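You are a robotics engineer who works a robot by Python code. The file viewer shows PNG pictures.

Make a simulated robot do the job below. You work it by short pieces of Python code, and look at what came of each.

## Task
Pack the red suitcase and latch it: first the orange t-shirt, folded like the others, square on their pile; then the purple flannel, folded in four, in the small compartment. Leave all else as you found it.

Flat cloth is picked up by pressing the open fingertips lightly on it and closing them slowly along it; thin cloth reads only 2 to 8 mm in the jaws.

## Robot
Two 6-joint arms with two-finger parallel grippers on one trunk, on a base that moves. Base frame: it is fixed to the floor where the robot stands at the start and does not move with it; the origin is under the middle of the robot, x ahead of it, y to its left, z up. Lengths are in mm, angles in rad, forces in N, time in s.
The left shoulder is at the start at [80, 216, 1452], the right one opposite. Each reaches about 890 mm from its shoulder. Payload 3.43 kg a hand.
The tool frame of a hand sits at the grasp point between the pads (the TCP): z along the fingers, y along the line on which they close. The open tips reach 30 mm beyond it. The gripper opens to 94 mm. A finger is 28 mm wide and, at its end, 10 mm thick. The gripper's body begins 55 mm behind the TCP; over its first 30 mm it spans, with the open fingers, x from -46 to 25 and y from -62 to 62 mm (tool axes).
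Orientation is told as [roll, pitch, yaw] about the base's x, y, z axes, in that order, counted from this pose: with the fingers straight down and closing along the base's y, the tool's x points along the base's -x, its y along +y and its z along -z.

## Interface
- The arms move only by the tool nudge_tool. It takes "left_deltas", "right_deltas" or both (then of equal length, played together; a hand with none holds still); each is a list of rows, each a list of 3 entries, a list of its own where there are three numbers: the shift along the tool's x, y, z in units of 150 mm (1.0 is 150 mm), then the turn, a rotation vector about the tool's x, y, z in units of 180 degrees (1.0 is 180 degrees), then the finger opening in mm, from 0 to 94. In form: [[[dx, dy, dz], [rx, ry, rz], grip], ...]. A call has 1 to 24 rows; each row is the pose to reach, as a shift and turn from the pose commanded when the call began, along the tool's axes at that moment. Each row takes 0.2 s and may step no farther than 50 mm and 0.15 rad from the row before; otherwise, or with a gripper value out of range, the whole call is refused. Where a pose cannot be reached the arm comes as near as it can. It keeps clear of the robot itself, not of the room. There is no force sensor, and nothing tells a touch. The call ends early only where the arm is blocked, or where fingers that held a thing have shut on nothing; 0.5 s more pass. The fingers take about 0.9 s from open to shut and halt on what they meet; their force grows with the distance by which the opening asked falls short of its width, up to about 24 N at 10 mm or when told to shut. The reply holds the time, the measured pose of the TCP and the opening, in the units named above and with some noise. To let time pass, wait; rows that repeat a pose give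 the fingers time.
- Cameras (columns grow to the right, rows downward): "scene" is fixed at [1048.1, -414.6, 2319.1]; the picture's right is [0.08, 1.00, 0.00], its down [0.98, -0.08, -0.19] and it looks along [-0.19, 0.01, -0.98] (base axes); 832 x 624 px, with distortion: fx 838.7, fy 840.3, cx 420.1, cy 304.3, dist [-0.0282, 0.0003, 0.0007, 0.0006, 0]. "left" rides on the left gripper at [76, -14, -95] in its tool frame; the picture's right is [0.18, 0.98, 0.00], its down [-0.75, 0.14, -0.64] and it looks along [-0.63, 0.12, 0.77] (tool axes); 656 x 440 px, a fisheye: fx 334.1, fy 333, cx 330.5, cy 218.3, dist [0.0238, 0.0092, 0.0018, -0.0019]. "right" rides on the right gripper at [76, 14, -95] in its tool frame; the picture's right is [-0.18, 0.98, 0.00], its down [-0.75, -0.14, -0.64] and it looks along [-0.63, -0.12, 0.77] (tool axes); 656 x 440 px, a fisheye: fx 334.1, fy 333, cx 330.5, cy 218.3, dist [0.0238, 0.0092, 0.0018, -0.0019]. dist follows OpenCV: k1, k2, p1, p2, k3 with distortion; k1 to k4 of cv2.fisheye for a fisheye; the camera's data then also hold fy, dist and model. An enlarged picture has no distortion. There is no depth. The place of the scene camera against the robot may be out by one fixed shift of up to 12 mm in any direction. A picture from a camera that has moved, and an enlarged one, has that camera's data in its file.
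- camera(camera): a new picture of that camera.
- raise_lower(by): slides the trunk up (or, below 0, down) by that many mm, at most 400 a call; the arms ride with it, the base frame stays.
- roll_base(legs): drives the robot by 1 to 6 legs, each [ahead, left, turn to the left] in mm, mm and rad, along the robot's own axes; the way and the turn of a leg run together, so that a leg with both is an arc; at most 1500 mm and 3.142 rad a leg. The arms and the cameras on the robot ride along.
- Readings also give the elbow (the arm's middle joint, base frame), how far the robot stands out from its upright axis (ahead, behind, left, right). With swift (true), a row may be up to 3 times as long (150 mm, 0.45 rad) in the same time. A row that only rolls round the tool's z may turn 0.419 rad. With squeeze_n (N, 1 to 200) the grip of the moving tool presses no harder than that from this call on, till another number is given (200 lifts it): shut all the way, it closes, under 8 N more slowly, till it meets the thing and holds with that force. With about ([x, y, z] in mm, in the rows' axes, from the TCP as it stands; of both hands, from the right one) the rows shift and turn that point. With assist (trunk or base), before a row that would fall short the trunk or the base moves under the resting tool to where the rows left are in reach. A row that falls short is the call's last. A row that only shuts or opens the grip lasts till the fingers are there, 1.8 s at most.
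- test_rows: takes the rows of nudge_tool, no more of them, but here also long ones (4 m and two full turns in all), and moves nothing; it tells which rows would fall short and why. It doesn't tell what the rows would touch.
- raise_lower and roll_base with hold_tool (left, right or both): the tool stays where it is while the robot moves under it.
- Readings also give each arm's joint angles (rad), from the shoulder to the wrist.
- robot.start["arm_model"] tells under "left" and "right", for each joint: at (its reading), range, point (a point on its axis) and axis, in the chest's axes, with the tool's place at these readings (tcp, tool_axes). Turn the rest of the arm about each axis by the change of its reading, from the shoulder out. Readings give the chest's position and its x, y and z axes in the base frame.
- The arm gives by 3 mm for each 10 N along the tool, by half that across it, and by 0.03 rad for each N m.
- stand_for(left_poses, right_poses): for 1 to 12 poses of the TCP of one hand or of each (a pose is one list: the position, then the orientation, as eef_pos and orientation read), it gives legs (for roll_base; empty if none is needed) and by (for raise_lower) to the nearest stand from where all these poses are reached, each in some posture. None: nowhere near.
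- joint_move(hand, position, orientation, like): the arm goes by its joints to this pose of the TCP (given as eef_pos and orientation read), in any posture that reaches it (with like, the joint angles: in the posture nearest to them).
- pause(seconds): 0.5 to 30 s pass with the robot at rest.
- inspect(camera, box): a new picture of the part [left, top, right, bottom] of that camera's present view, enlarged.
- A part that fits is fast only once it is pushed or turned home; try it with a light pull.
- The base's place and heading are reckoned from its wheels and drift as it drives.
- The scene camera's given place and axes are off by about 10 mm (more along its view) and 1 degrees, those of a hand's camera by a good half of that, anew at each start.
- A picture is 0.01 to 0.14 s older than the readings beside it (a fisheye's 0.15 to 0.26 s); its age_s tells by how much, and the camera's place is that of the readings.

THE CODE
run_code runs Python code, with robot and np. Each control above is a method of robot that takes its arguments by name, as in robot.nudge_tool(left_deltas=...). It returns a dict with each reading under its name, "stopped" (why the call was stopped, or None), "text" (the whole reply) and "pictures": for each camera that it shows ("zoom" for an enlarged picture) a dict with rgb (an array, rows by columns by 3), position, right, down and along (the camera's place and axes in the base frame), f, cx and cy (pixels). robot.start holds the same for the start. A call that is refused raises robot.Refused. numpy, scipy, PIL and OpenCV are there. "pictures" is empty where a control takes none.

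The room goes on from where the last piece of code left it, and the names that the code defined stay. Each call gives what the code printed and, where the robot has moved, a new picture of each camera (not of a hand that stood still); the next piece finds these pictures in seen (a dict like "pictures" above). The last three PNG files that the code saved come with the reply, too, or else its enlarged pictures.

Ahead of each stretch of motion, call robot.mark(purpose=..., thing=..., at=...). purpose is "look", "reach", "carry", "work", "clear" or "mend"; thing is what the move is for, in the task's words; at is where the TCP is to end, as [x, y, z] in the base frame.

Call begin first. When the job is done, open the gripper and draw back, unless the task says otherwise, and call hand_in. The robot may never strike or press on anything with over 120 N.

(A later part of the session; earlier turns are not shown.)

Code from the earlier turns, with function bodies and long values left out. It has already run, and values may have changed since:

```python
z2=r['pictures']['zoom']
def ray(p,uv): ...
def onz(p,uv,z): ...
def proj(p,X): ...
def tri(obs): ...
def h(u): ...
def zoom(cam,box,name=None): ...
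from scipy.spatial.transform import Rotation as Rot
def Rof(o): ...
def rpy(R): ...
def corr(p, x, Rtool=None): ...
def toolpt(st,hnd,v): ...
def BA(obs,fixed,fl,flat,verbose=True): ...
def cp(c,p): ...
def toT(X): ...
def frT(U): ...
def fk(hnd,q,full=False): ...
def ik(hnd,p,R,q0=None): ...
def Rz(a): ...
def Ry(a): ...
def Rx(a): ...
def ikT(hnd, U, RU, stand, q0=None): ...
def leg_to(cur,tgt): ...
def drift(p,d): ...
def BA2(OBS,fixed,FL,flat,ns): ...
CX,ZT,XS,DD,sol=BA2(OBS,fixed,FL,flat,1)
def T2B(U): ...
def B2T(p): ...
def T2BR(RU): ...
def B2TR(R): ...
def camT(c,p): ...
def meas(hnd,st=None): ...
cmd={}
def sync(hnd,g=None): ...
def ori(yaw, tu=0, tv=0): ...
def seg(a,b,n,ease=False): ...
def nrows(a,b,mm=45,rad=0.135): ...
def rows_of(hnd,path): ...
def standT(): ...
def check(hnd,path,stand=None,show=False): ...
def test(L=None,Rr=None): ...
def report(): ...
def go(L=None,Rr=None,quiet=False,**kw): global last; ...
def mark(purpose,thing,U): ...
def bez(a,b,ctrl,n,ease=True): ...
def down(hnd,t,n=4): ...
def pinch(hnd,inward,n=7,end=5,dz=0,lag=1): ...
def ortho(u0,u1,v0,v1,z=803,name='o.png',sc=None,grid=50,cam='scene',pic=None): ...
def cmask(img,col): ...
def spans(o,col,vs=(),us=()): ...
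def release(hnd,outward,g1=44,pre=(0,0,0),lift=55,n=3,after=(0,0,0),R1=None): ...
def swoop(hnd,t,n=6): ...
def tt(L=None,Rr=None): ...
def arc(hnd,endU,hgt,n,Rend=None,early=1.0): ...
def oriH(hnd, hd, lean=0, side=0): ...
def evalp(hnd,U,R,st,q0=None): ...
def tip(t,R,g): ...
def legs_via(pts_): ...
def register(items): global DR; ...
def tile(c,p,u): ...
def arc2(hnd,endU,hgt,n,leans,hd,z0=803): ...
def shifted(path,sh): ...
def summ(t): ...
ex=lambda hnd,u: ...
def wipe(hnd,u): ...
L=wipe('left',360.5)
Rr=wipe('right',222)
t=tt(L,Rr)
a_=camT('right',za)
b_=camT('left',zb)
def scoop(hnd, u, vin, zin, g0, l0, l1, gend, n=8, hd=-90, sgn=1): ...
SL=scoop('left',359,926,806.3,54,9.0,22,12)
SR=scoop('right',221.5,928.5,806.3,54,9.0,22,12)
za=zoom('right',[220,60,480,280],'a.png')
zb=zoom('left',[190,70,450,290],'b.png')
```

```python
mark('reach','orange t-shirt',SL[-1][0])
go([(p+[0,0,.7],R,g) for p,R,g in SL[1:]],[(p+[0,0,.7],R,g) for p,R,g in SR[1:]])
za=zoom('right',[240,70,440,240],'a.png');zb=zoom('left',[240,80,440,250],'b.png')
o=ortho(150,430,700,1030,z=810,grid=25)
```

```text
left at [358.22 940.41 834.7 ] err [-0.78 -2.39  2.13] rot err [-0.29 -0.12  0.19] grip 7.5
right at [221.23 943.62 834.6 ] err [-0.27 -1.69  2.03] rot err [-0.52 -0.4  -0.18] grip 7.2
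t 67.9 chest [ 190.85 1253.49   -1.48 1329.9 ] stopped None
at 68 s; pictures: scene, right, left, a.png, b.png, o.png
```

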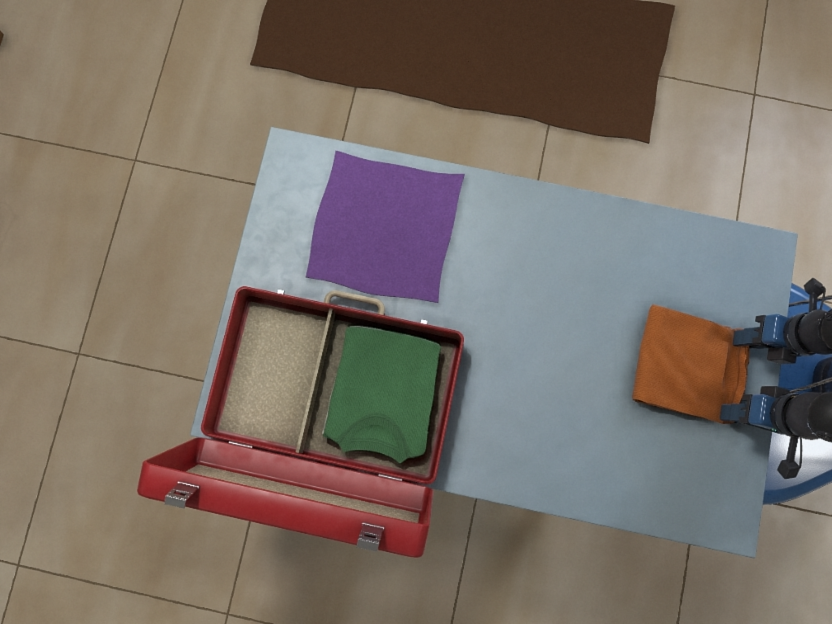

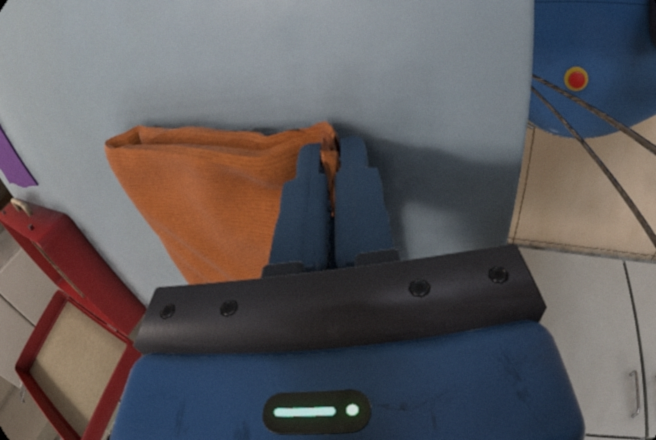

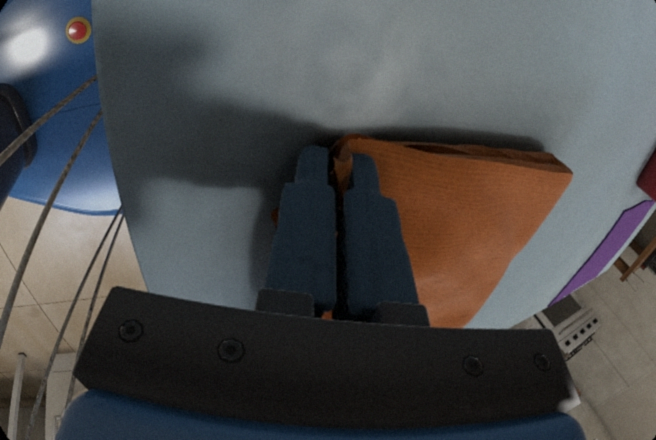

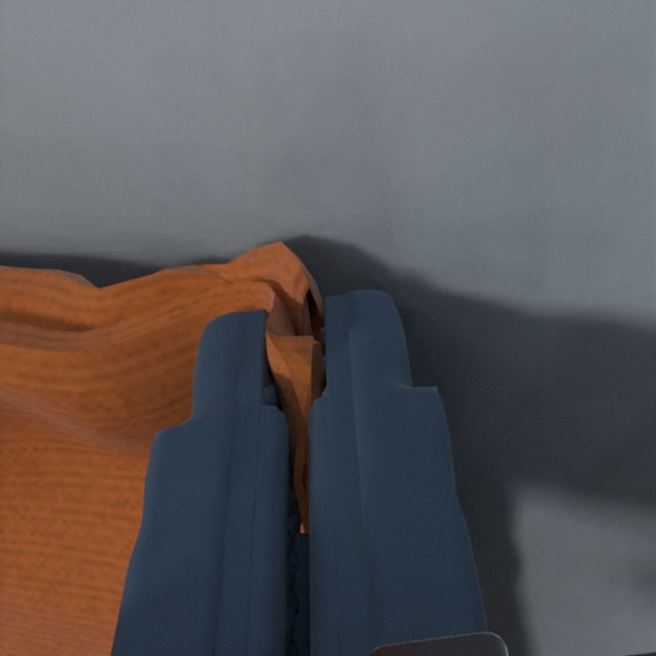

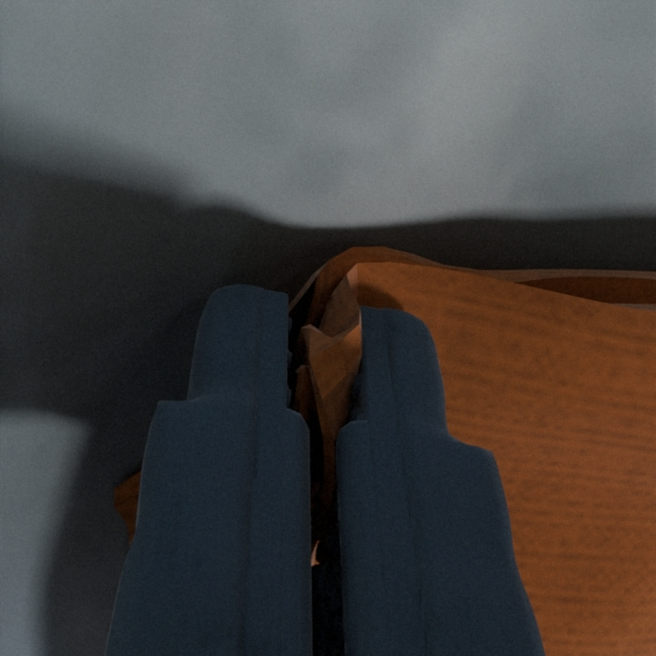

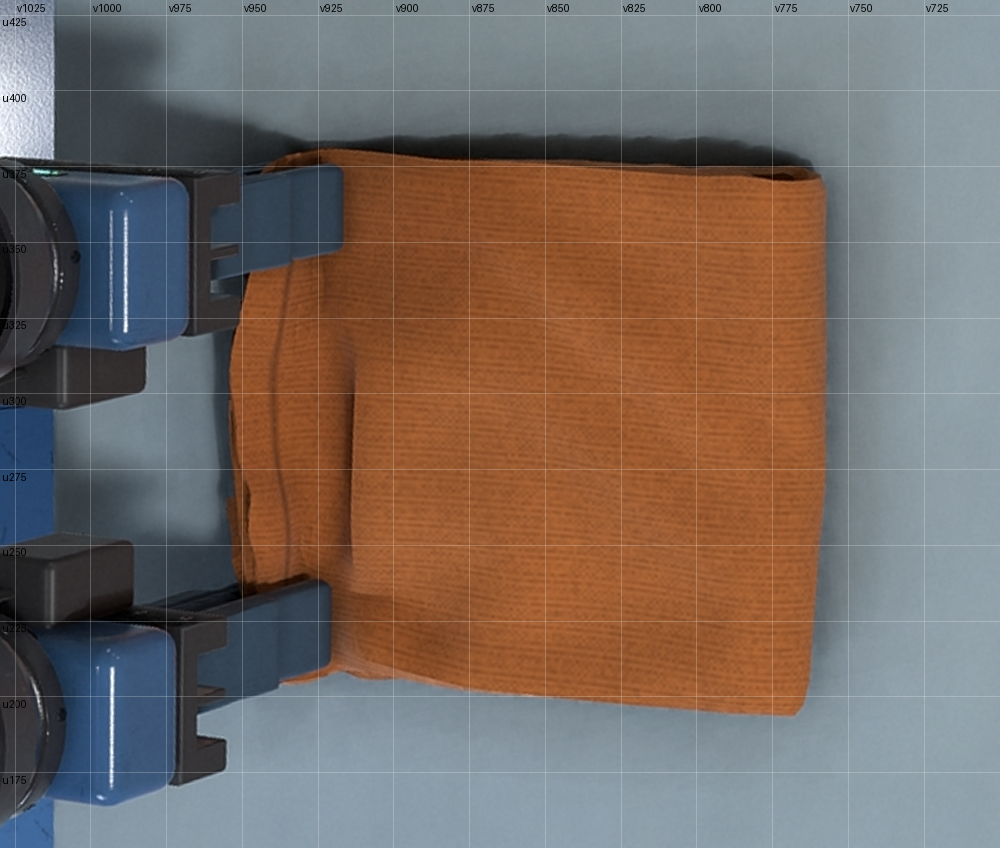

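```python
def tipof(hnd): p,R,g=cmd[hnd];return p+R[:,2]*30
print(tipof('left'),tipof('right'))
def liftrows(hnd,steps):
    t0=tipof(hnd);return [tip(t0+[du,dv,dz],oriH(hnd,-90,l),0) for du,dv,dz,l in steps]
stp=[(0,0,10,22),(0,-4,26,23),(0,-12,46,25),(0,-22,66,27)]
L=liftrows('left',stp);Rr=liftrows('right',stp)
check('left',L);check('right',Rr);t=tt(L,Rr);print(t)
if t.startswith('every'):
    mark('carry','orange t-shirt',(520,325,880));go(L,Rr)
    za=zoom('right',[120,20,440,280],'a.png');zb=zoom('left',[240,30,560,290],'b.png')
```

```text
[359.   931.56 804.75] [221.5  934.06 804.75]
left ik err 0.0 margin 0.14 lowest elbow 986 rows 4
right ik err 0.0 margin 0.22 lowest elbow 967 rows 4
every row is in reach
left at [358.69 921.69 897.4 ] err [-0.31 -1.49 -0.08] rot err [ 0.3  -0.23  0.19] grip 6.6
right at [220.75 923.63 896.5 ] err [-0.75 -2.05 -0.98] rot err [ 0.01 -0.   -0.01] grip 6.3
t 69.1 chest [ 191.61 1252.16   -1.48 1329.8 ] stopped None
at 69 s; pictures: scene, right, left, a.png, b.png
```

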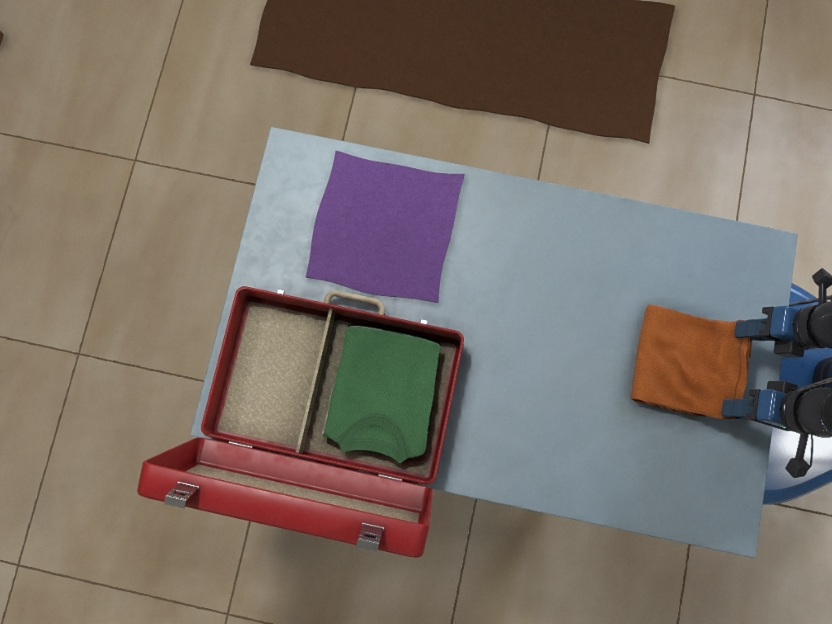

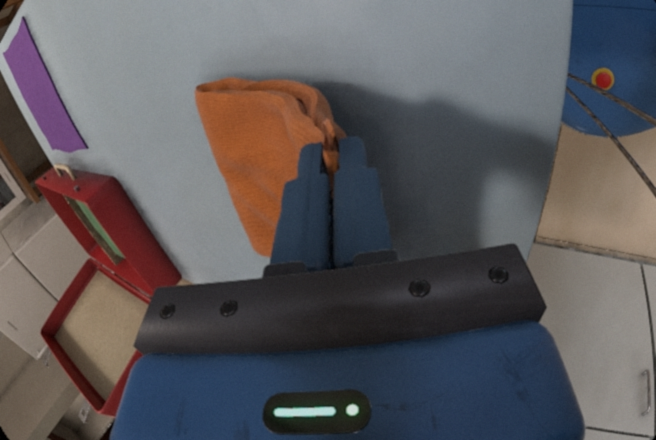

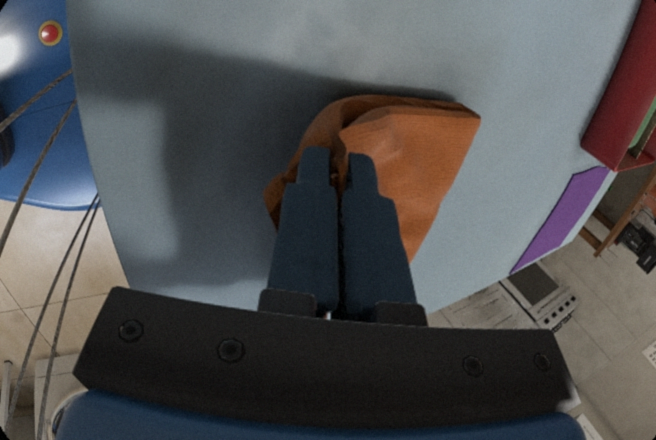

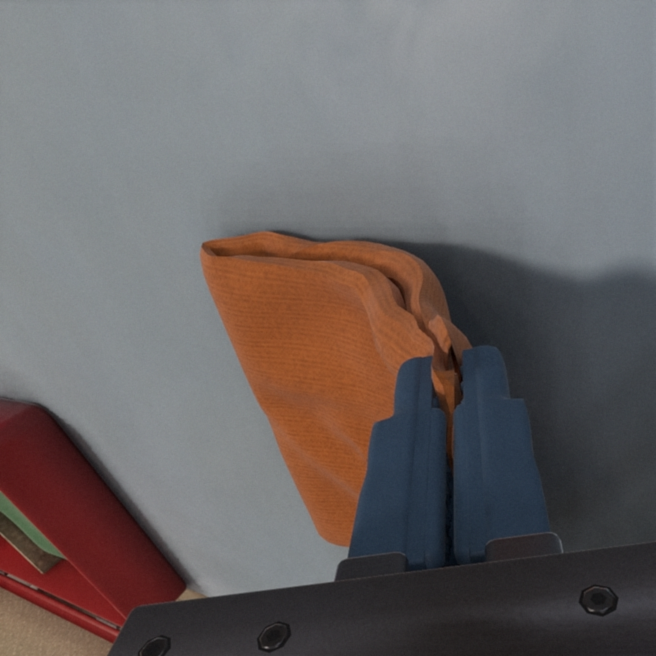

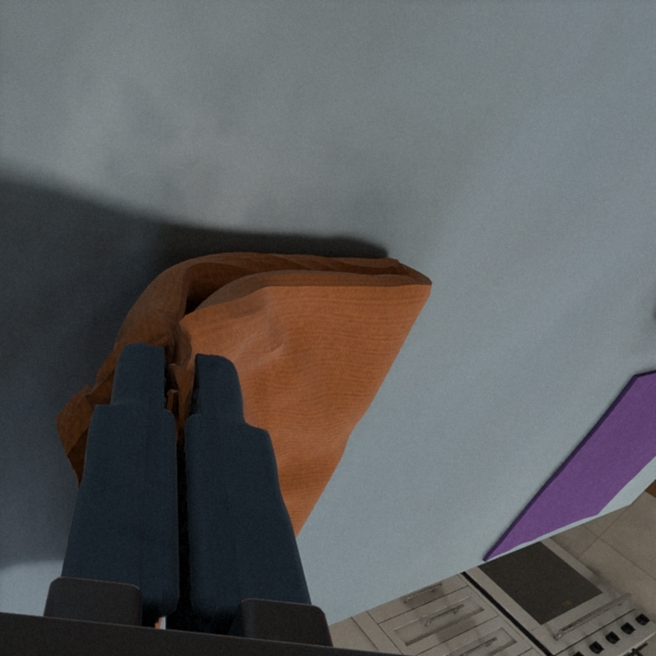

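```python
za=zoom('right',[280,90,390,200],'a.png');zb=zoom('left',[250,90,400,240],'b.png')
zs=zoom('scene',[690,300,790,440],'c.png')
```

```text
at 69 s; pictures: a.png, b.png, c.png
```

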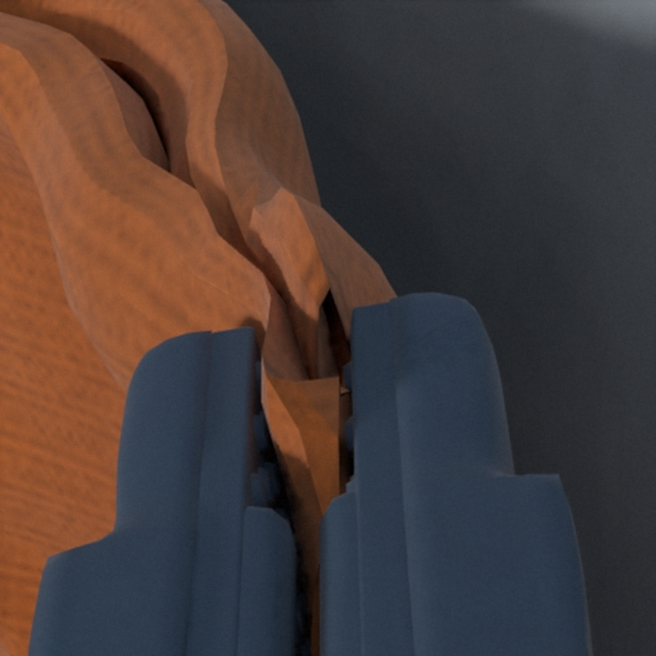

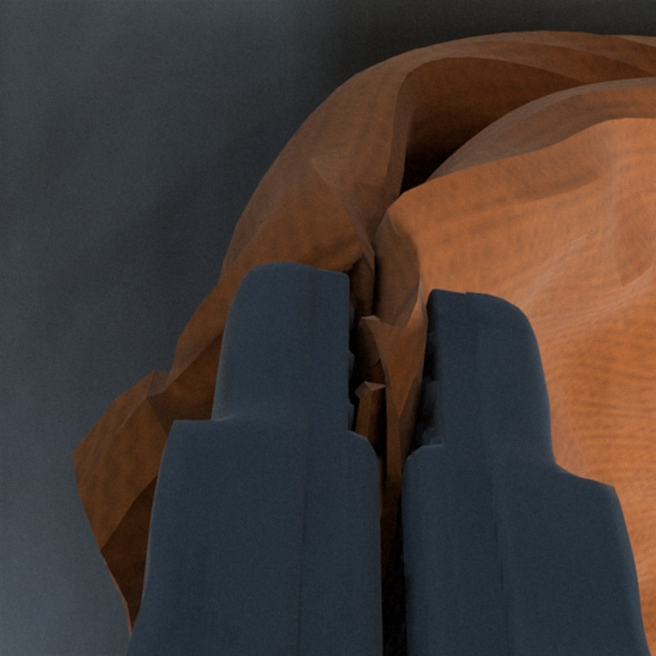

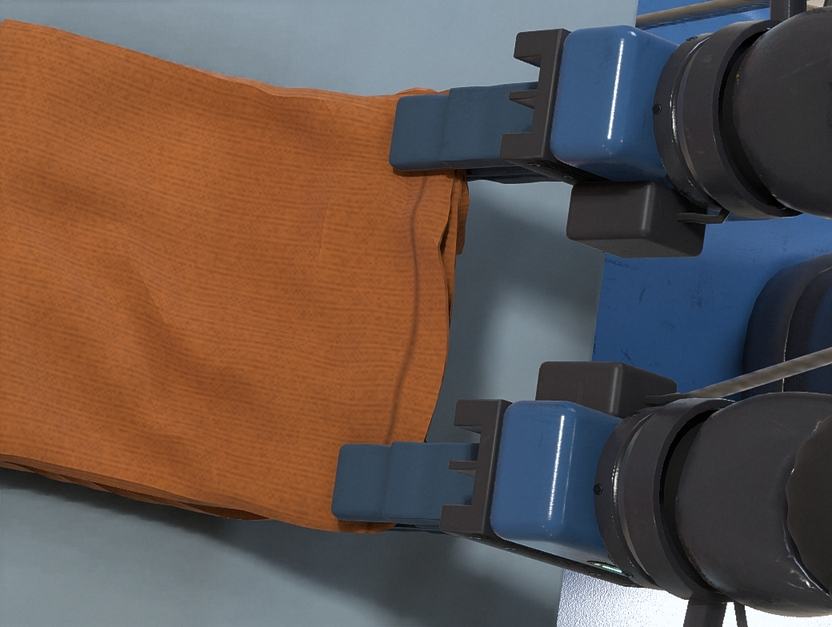

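```python
b_=camT('left',zb);a_=camT('right',za)
for z in (803,820,835,850,865):
    print(z,onz(b_,[(75,455),(165,372),(225,270),(310,160),(372,255),(405,70)],z)[:,:2].round(0).tolist())
print(meas('left')[0]+meas('left')[1][:,2]*30)
for z in (835,850,865):
    print(z,onz(a_,[(280,188),(395,295),(320,205)],z)[:,:2].round(0).tolist())
```

```text
803 [[303.0, 913.0], [317.0, 899.0], [334.0, 891.0], [351.0, 880.0], [335.0, 866.0], [364.0, 867.0]]
820 [[316.0, 919.0], [328.0, 907.0], [344.0, 900.0], [359.0, 889.0], [345.0, 877.0], [371.0, 878.0]]
835 [[328.0, 924.0], [339.0, 913.0], [353.0, 907.0], [366.0, 898.0], [353.0, 887.0], [377.0, 887.0]]
850 [[339.0, 930.0], [349.0, 920.0], [361.0, 914.0], [374.0, 906.0], [362.0, 896.0], [383.0, 897.0]]
865 [[351.0, 935.0], [359.0, 926.0], [370.0, 922.0], [381.0, 914.0], [371.0, 906.0], [389.0, 906.0]]
[358.84 908.21 870.6 ]
835 [[213.0, 889.0], [224.0, 900.0], [215.0, 893.0]]
850 [[206.0, 899.0], [216.0, 909.0], [207.0, 903.0]]
865 [[198.0, 909.0], [207.0, 917.0], [199.0, 912.0]]
at 69 s; pictures: none, as the robot has not moved
```

```python
stp=[(0,-16,20,30),(0,-36,40,33),(0,-58,58,36),(0,-82,74,38),(0,-106,86,40),(0,-126,95,40)]
L=liftrows('left',stp);Rr=liftrows('right',stp)
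check('left',L);check('right',Rr);t=tt(L,Rr);print(t)
if t.startswith('every') and go(L,Rr):
    last=robot.raise_lower(by=125);sync('left');sync('right');report()
    za=zoom('right',[150,20,440,280],'a.png');zb=zoom('left',[220,30,520,290],'b.png')
```

```text
left ik err 0.0 margin 0.10 lowest elbow 966 rows 6
right ik err 0.0 margin 0.22 lowest elbow 966 rows 6
every row is in reach
left at [358.6  800.93 988.5 ] err [-0.4  -1.92 -0.23] rot err [ 0.29 -0.17  0.19] grip 6.3
right at [220.75 803.21 988.2 ] err [-0.75 -2.14 -0.53] rot err [0.01 0.23 0.11] grip 6.3
t 71.1 chest [ 191.42 1252.73   -1.48 1329.9 ] stopped None
left at [ 358.6   801.24 1112.7 ] err [0. 0. 0.] rot err [0. 0. 0.] grip 6.3
right at [ 220.82  803.34 1112.4 ] err [0. 0. 0.] rot err [0. 0. 0.] grip 6.3
t 73.2 chest [ 191.45 1252.63   -1.48 1454.9 ] stopped None
at 74 s; pictures: scene, right, left, a.png, b.png
```

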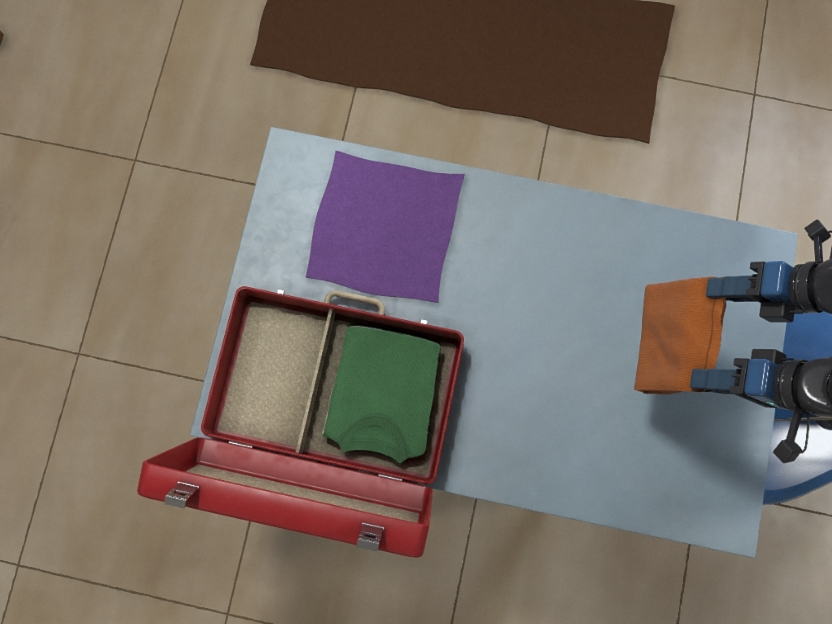

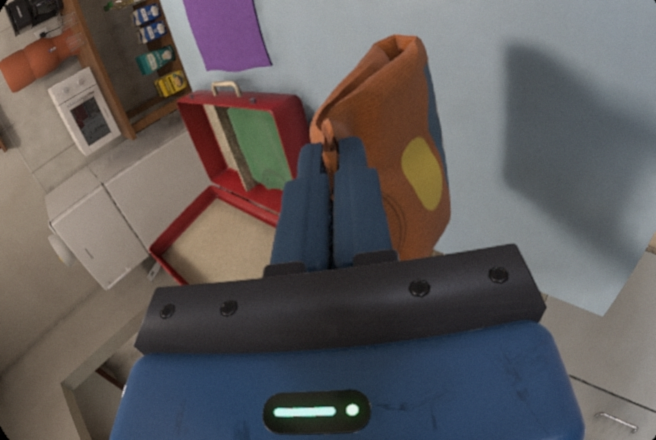

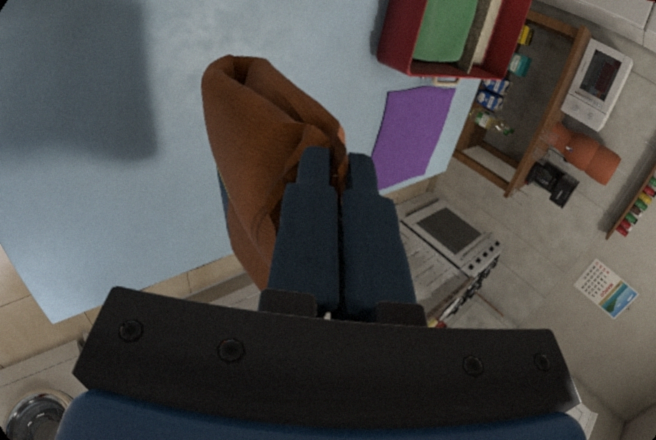

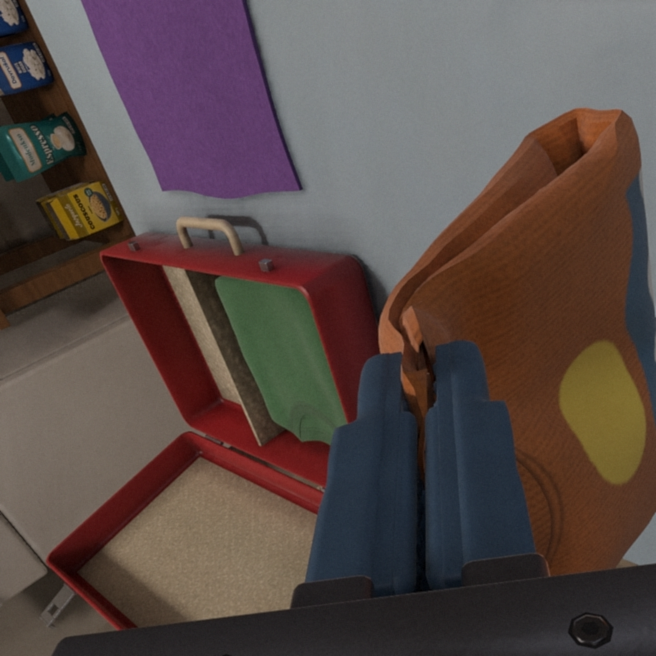

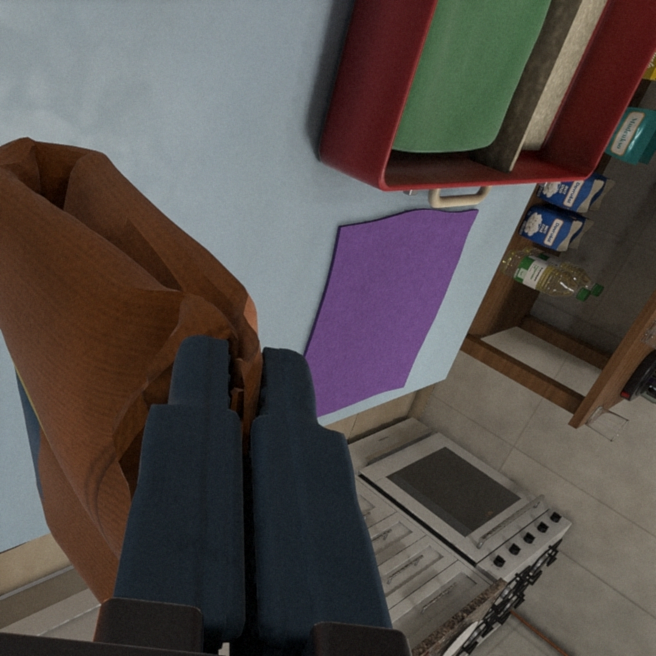

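```python
mark('carry','orange t-shirt',(520,325,880))
lg=legs_via([(-335,1040,-46),(-335,447,-6)]);print(lg)
last=robot.roll_base(legs=lg);print(last['stopped'])
sync('left');sync('right');report()
P6=dict(seen)
```

```text
[[-27.382724163830222, -577.9979161240916, 0.6734888165592174], [265.30921431765074, -543.964501321864, 0.6981317007977318]]
None
left at [ 157.22  548.7  1113.5 ] err [0. 0. 0.] rot err [0. 0. 0.] grip 5.4
right at [ 134.69  412.1  1113.3 ] err [0. 0. 0.] rot err [0. 0. 0.] grip 6.0
t 80.6 chest [-314.01  448.42   -0.05 1454.9 ] stopped None
at 81 s; pictures: scene, right, left
```

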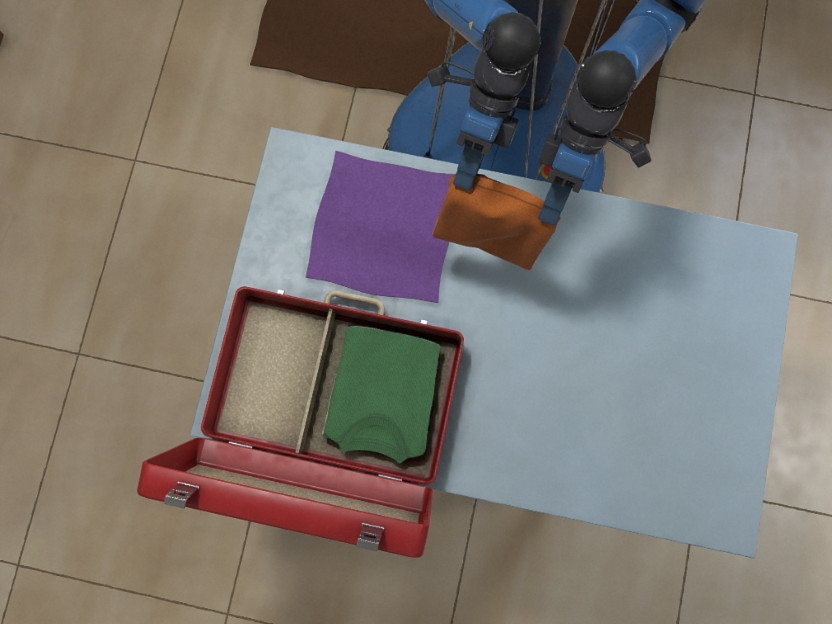

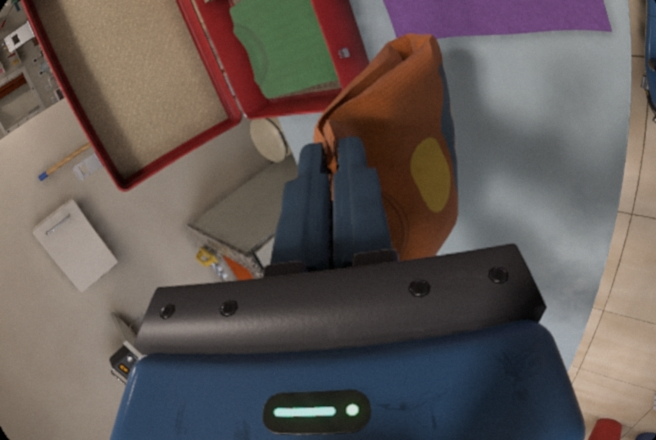

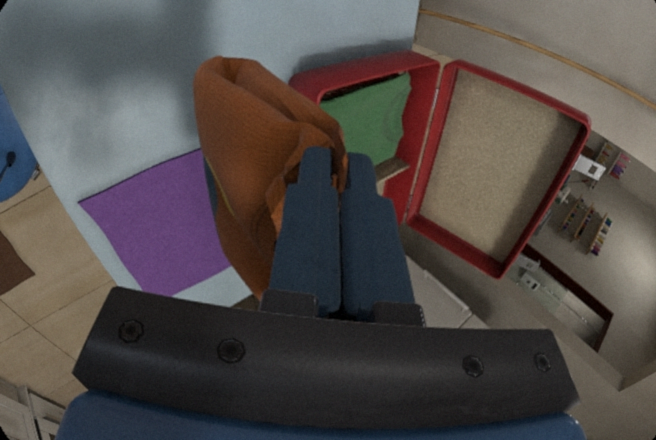

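```python
KN={k:toT(v) for k,v in XS.items()}
cr=camT('right',P6['right']);cl=camT('left',P6['left'])
print(onz(cr,[(611,31),(399,37)],802),onz(cr,(344,51),853),onz(cl,[(78,203)],802))
it=[('right',P6['right'],(611,31),KN['flNL'],1),('right',P6['right'],(344,51),KN['catch'],1),('left',P6['left'],(78,203),KN['flNL'],1)]
register(it);report()
zb=zoom('left',[220,90,400,270],'b.png')
```

```text
[[192.37 900.13 802.  ]
 [225.   652.96 802.  ]] [[232.   601.01 853.  ]] [[188.44 900.37 802.  ]]
res [-0.43  2.07  1.88 -0.09 -1.45 -1.98] drift [137.124, -271.4786, 1.417]
left at [ 357.58  285.26 1113.5 ] err [-0.  0.  0.] rot err [0. 0. 0.] grip 5.4
right at [ 487.7   237.95 1113.3 ] err [-0.  0.  0.] rot err [-0. -0.  0.] grip 6.0
t 80.6 chest [ 369.32 -196.38    1.34 1454.9 ] stopped None
at 83 s; pictures: b.png
```

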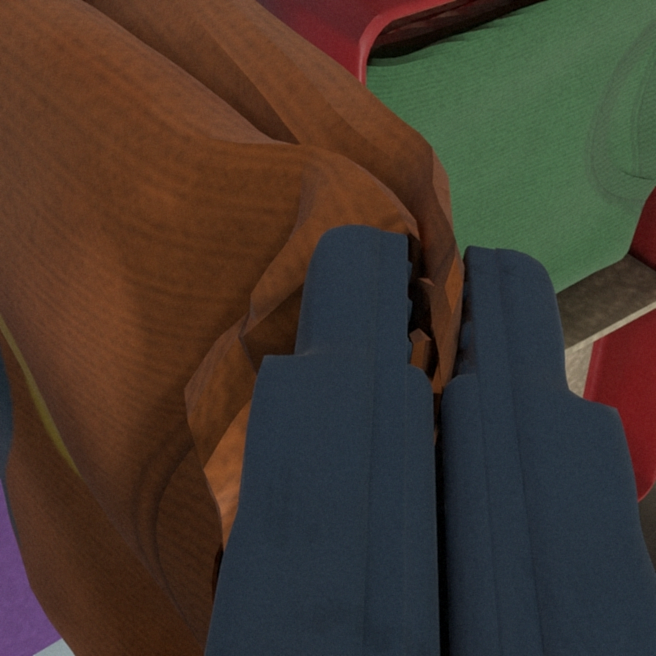

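```python
P6=dict(seen)
DR=np.array([9.0947,0.039,0.0316]);sync('left');sync('right')
cr=camT('right',P6['right']);cl=camT('left',P6['left'])
print(onz(cr,[(611,31),(399,37)],802),onz(cr,(344,51),853),onz(cl,[(78,203)],802))
it=[('right',P6['right'],(611,31),KN['flNL'],1),('right',P6['right'],(344,51),KN['catch'],1),('left',P6['left'],(78,203),KN['flNL'],1)]
register(it);report()
```

```text
[[ 35.18 397.73 802.  ]
 [285.07 393.94 802.  ]] [[337.72 393.2  853.  ]] [[ 33.82 394.14 802.  ]]
res [-0.53  1.95  2.62 -0.12 -2.09 -1.83] drift [-7.6025, -14.7495, -0.0066]
left at [ 146.26  530.65 1113.5 ] err [0. 0. 0.] rot err [ 0. -0.  0.] grip 5.4
right at [ 118.54  395.   1113.3 ] err [-0.  0.  0.] rot err [-0.  0.  0.] grip 6.0
t 80.6 chest [-328.45  448.41   -0.09 1454.9 ] stopped None
at 83 s; pictures: none, as the robot has not moved
```

```python
cr=camT('right',P6['right']);cl=camT('left',P6['left']);cs=camT('scene',P6['scene'])
print(tri([(cr,(420,36)),(cs,(433,237))]),tri([(cl,(222,58)),(cs,(531,269))]))
print(tipof('left'),tipof('right'))
for hnd in('left','right'):print(np.degrees(Rot.from_matrix(cmd[hnd][1]@oriH(hnd,0,40).T).as_rotvec()))
st=(-135,430,np.radians(-5),1455)
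for hnd,v in(('left',393.5),('right',255.5)):
    out=[]
    for u,z,l,cz in [(350,1090,40,1455),(350,1030,35,1455),(400,990,25,1455),(400,990,25,1340),(450,930,15,1340),(520,860,5,1340),(555,860,0,1340),(555,860,0,1300)]:
        p,R,g=tip((u,v,z),oriH(hnd,0,l),0);q,e,mg,r,ez=evalp(hnd,p,R,st[:3]+(cz,),np.array(last[hnd+'_joint angles']));out.append(f'{e:4.1f}/{mg:.2f}/{r:.0f}')
    print(hnd,out)
```

```text
(array([179.27, 357.77, 909.18]), [3.561101599552856, 3.5611015995529667]) (array([197.88, 527.3 , 906.93]), [3.861185335285907, 3.8611853352859997])
[ 165.22  527.16 1090.52] [ 137.53  391.41 1090.35]
[  0.     0.01 -10.4 ]
[ -0.18  -0.09 -10.49]
left [' 0.0/0.30/215', ' 0.0/0.38/218', ' 0.0/0.38/236', ' 0.0/0.06/255', ' 0.0/0.15/290', ' 0.0/0.40/357', ' 1.1/0.18/420', ' 0.0/0.43/405']
right [' 0.0/0.22/231', ' 0.0/0.36/230', ' 0.0/0.42/252', ' 0.0/0.07/280', ' 0.0/0.14/312', ' 0.0/0.37/374', ' 0.0/0.47/427', ' 0.0/0.37/421']
at 83 s; pictures: none, as the robot has not moved
```

```python
c=standT()
last=robot.roll_base(legs=[leg_to(np.array(c[:3]),np.array([-137,430,c[2]]))]);print(last['stopped'])
sync('left');sync('right');report()
def pair(uc,vc,z,lean,yaw=0,half=69.2):
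    d=Rz(np.radians(yaw))@[0,half,0];c=np.array([uc,vc,z],float)
    return tip(c+d,oriH('left',yaw,lean),0),tip(c-d,oriH('right',yaw,lean),0)
if not last['stopped']:
    tl,tr=pair(332,325,1070,30)
    L=seg(cmd['left'],tl,8,True);Rr=seg(cmd['right'],tr,8,True)
    check('left',L);check('right',Rr);t=tt(L,Rr);print(t)
    if t.startswith('every'): go(L,Rr)
```

```text
None
left at [ 339.69  513.38 1112.5 ] err [0. 0. 0.] rot err [0. 0. 0.] grip 5.4
right at [ 312.63  377.61 1112.  ] err [0. 0. 0.] rot err [0. 0. 0.] grip 6.0
t 85.3 chest [-133.92  428.44   -0.08 1454.9 ] stopped None
left ik err 0.0 margin 0.16 lowest elbow 1091 rows 8
right ik err 0.0 margin 0.23 lowest elbow 1092 rows 8
every row is in reach
left at [ 316.14  394.48 1096.7 ] err [-0.86  0.28  0.72] rot err [-0.11  0.09  0.03] grip 5.4
right at [ 314.22  256.48 1097.1 ] err [-2.78  0.68  1.12] rot err [-0.11 -0.19 -0.06] grip 6.0
t 88.3 chest [-136.97  428.91   -0.08 1454.9 ] stopped None
at 88 s; pictures: scene, right, left
```

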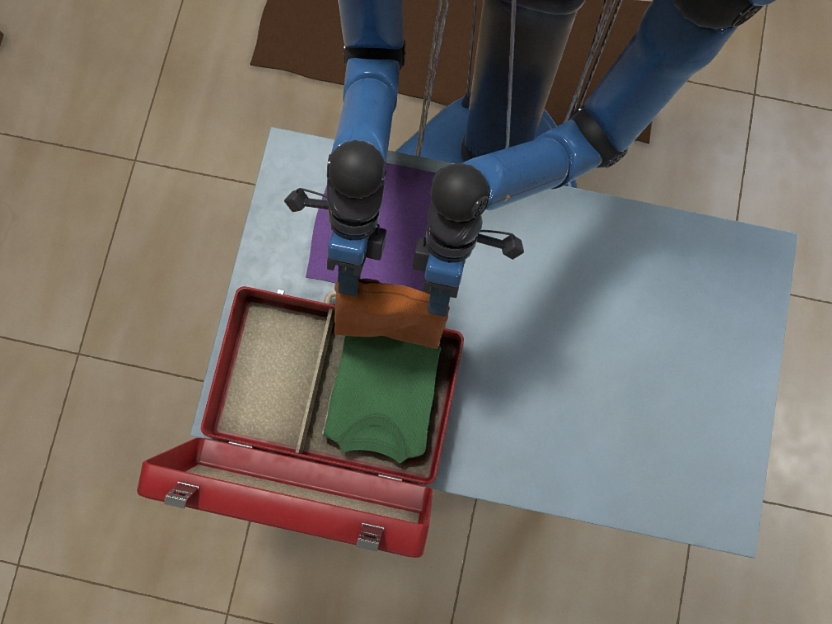

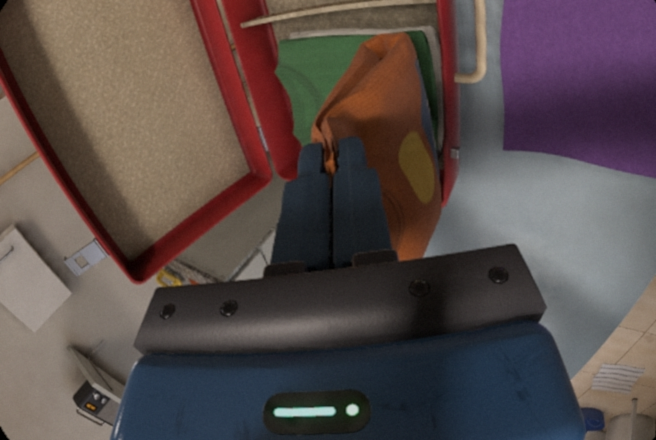

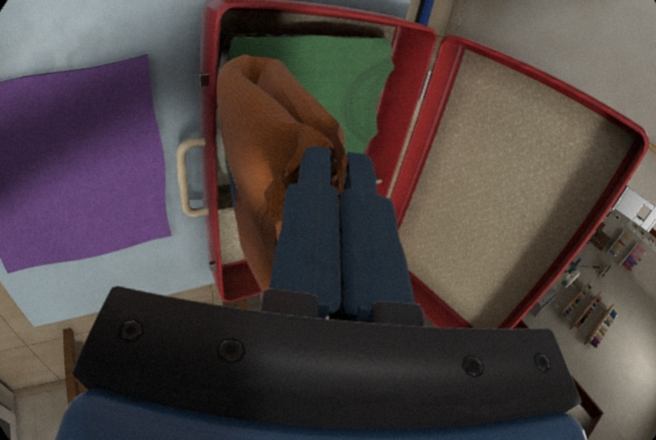

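```python
P7=dict(seen)
it=[('left',P7['left'],(148,55),KN['flFL'],1),('left',P7['left'],(171,237),KN['flFR'],.7),('left',P7['left'],(7,272),KN['flNR'],.5),('right',P7['right'],(504,150),KN['flFL'],1)]
register(it);report()
za=zoom('right',[330,0,480,180],'a.png');zb=zoom('left',[180,10,340,170],'b.png');zs=zoom('scene',[310,270,470,400],'c.png')
```

```text
res [ 0.82 -0.5  -0.03 -1.69 -0.01 -0.09 -0.79  1.73] drift [-7.3819, -16.2584, -0.0026]
left at [ 317.24  393.68 1096.7 ] err [-0.86  0.27  0.72] rot err [-0.11  0.09  0.03] grip 5.4
right at [ 315.87  255.68 1097.1 ] err [-2.79  0.67  1.12] rot err [-0.11 -0.2  -0.06] grip 6.0
t 88.3 chest [-136.    426.3    -0.08 1454.9 ] stopped None
at 89 s; pictures: a.png, b.png, c.png
```

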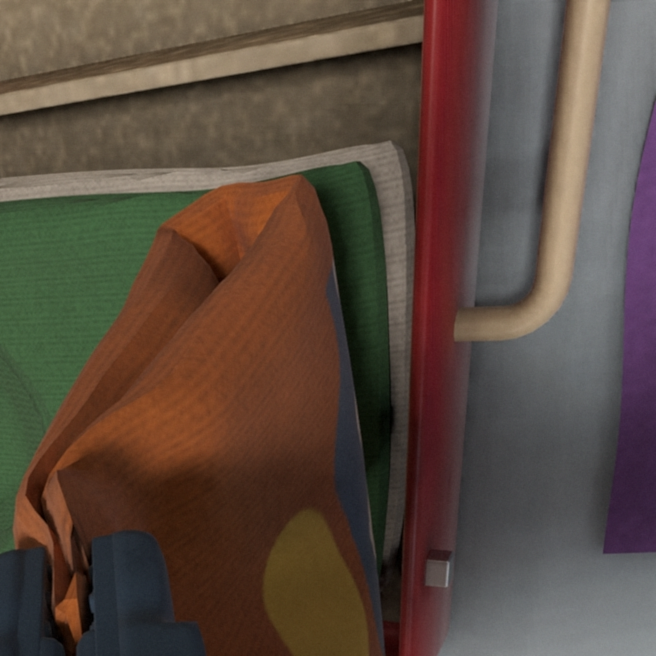

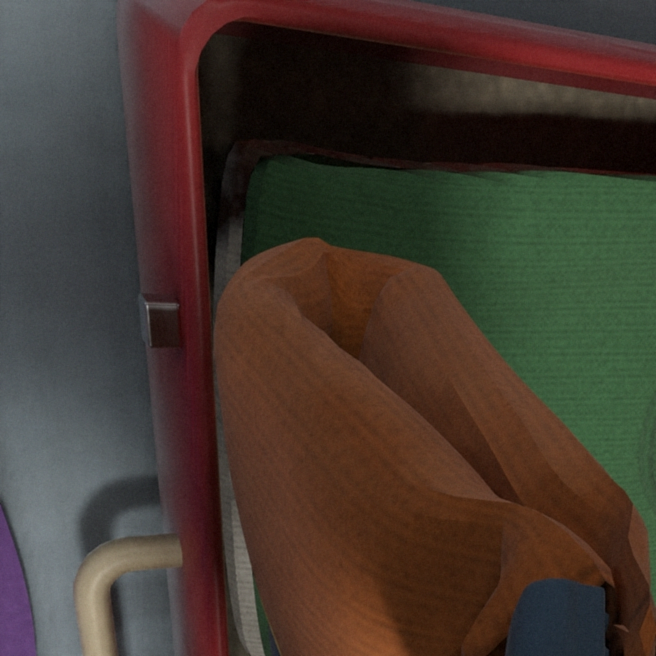

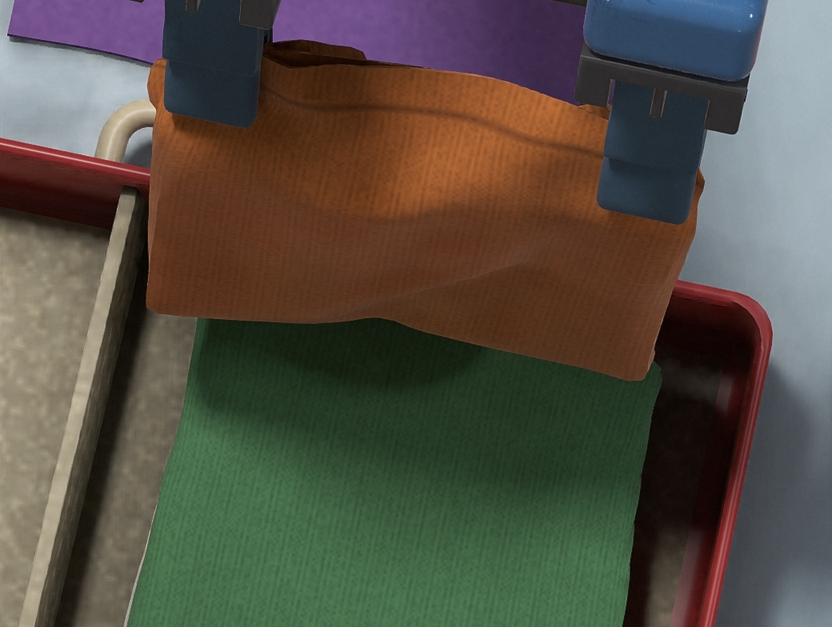

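```python
a_=camT('right',za);b_=camT('left',zb);c_=camT('scene',zs)
print('right far corner',tri([(a_,(160,228)),(c_,(148,311))]))
print('left far corner',tri([(b_,(440,272)),(c_,(645,378))]))
for z in(885,895,905): print(z,onz(a_,[(303,175),(232,183),(160,228)],z)[:,:2].round(0).tolist(),onz(b_,[(220,310),(315,238),(440,272)],z)[:,:2].round(0).tolist())
print('green',onz(a_,(362,162),833),onz(b_,(262,158),833),tri([(a_,(362,162)),(camT('scene',z2),(283,95))]),tri([(b_,(262,158)),(camT('scene',z2),(610,160))]))
print('grey',onz(a_,(392,142),816),onz(b_,(238,142),816))
print('wall',onz(a_,[(420,100),(408,450)],870),onz(b_,[(200,100),(215,450)],870))
```

```text
right far corner (array([383.09, 229.75, 928.73]), [0.8517375703470047, 0.8517375703470885])
left far corner (array([369.94, 401.67, 921.34]), [0.3622466229635258, 0.362246622963683])
885 [[359.0, 230.0], [380.0, 230.0], [406.0, 241.0]] [[329.0, 381.0], [353.0, 399.0], [386.0, 392.0]]
895 [[355.0, 228.0], [376.0, 228.0], [400.0, 238.0]] [[327.0, 384.0], [349.0, 401.0], [382.0, 395.0]]
905 [[352.0, 226.0], [372.0, 226.0], [395.0, 236.0]] [[324.0, 387.0], [346.0, 403.0], [377.0, 398.0]]
green [[358.23 238.39 833.  ]] [[354.84 404.97 833.  ]] (array([355.19, 236.1 , 843.49]), [0.36679130492247414, 0.3667913049224919]) (array([353.1 , 405.55, 838.53]), [0.476551615188008, 0.47655161518797456])
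grey [[353.69 236.85 816.  ]] [[353.02 405.16 816.  ]]
wall [[331.29 218.3  870.  ]
 [330.13 316.82 870.  ]] [[330.47 422.25 870.  ]
 [329.74 339.38 870.  ]]
at 89 s; pictures: none, as the robot has not moved
```

```python
way=[(334,329,1058,30,0),(336,332,1042,29,0),(342,333,1027,27,0),(356,333,1016,24,-0.3),(376,332,1006,21,-0.6),(398,332,996,18,-1),(420,331,984,15,-1.3)]
PP=[pair(*w) for w in way];L=[p[0] for p in PP];Rr=[p[1] for p in PP]
check('left',L);check('right',Rr);t=tt(L,Rr);print(t)
if t.startswith('every'):
    mark('carry','orange t-shirt',(520,325,890));go(L,Rr)
    za=zoom('right',[310,0,530,220],'a.png');zb=zoom('left',[130,10,350,230],'b.png')
```

```text
left ik err 0.0 margin 0.20 lowest elbow 1097 rows 7
right ik err 0.0 margin 0.27 lowest elbow 1091 rows 7
every row is in reach
left at [ 413.67  400.2  1013.5 ] err [-0.13 -0.16  0.52] rot err [-0.12 -0.12  0.12] grip 5.1
right at [ 410.77  261.75 1013.5 ] err [ 0.1  -0.25  0.52] rot err [-0.11 -0.01  0.03] grip 6.0
t 91.4 chest [-135.15  426.24   -0.08 1454.9 ] stopped None
at 92 s; pictures: scene, right, left, a.png, b.png
```

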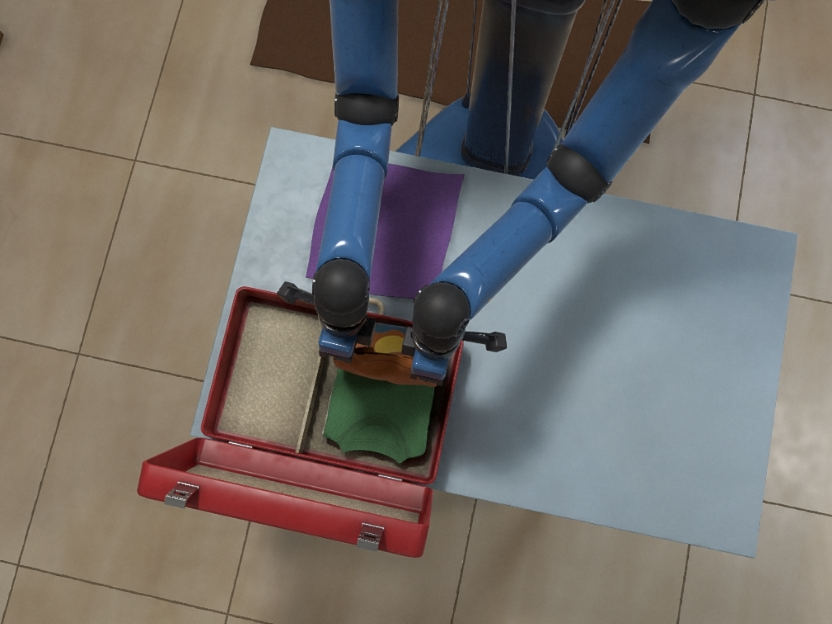

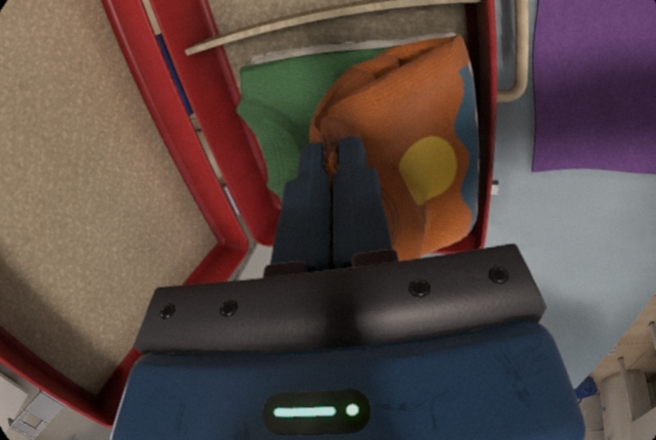

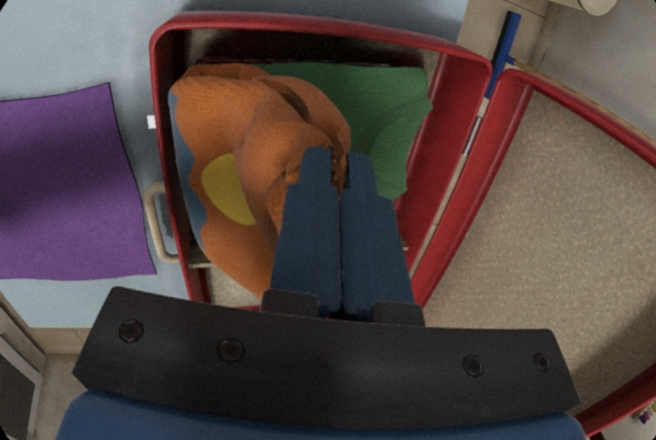

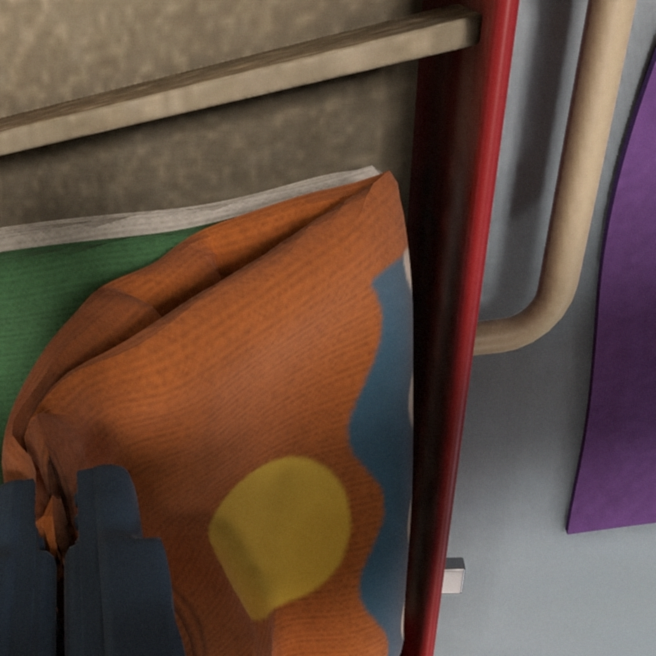

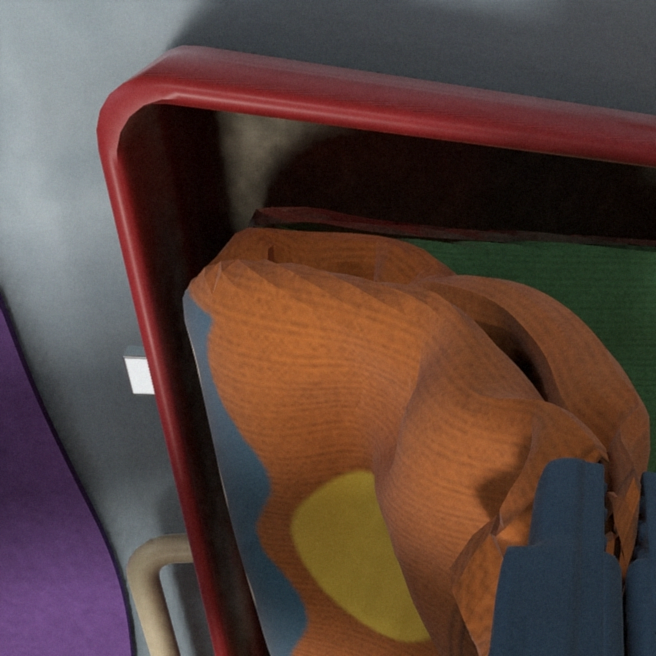

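```python
a_=camT('right',za);b_=camT('left',zb)
print(onz(a_,[(388,172),(412,330)],848),onz(b_,[(245,230),(186,292)],850))
way=[(444,330,969,12,-1.6),(466,329,951,9,-2),(485,328,932,7,-2.3),(500,327,912,5,-2.6)]
PP=[pair(*w) for w in way];L=[p[0] for p in PP];Rr=[p[1] for p in PP]
check('left',L);check('right',Rr);t=tt(L,Rr);print(t)
st=list(standT());st[3]-=125
check('left',L[-1:],st);check('right',Rr[-1:],st)
if t.startswith('every') and go(L,Rr):
    last=robot.raise_lower(by=-125,hold_tool='both');report()
    PP=[pair(*w) for w in [(510,326,895,3,-2.8),(517,326,880,2,-3),(521,326,868,1,-3)]]
    go([p[0] for p in PP],[p[1] for p in PP])
    o=ortho(300,620,170,480,z=850,grid=25)
```

```text
[[352.1  231.57 848.  ]
 [342.3  276.83 848.  ]] [[351.6  407.98 850.  ]
 [334.1  390.21 850.  ]]
left ik err 0.0 margin 0.32 lowest elbow 1139 rows 4
right ik err 0.0 margin 0.30 lowest elbow 1127 rows 4
every row is in reach
left ik err 0.0 margin 0.18 lowest elbow 1076 rows 1
right ik err 0.0 margin 0.13 lowest elbow 1060 rows 1
left at [500.06 396.65 942.5 ] err [-0.47  0.4   0.61] rot err [0.   0.02 0.16] grip 5.1
right at [493.98 257.98 943.4 ] err [-0.27 -0.01  1.51] rot err [-0.   -0.1  -0.04] grip 6.0
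t 92.9 chest [-135.9   426.33   -0.08 1454.9 ] stopped None
left at [499.9  396.49 943.6 ] err [-0.63  0.25  1.71] rot err [0.   0.02 0.16] grip 5.1
right at [493.94 257.76 943.7 ] err [-0.3  -0.23  1.81] rot err [-0.01 -0.21 -0.04] grip 6.0
t 95.5 chest [-135.9   426.33   -0.08 1329.8 ] stopped None
left at [523.54 394.86 899.4 ] err [-0.56 -0.28  1.4 ] rot err [0.12 0.02 0.16] grip 5.1
right at [516.37 256.7  900.3 ] err [-0.48 -0.22  2.3 ] rot err [-0.01 -0.2  -0.16] grip 6.0
t 96.6 chest [-136.22  426.34   -0.08 1329.9 ] stopped None
at 97 s; pictures: scene, right, left, o.png
```

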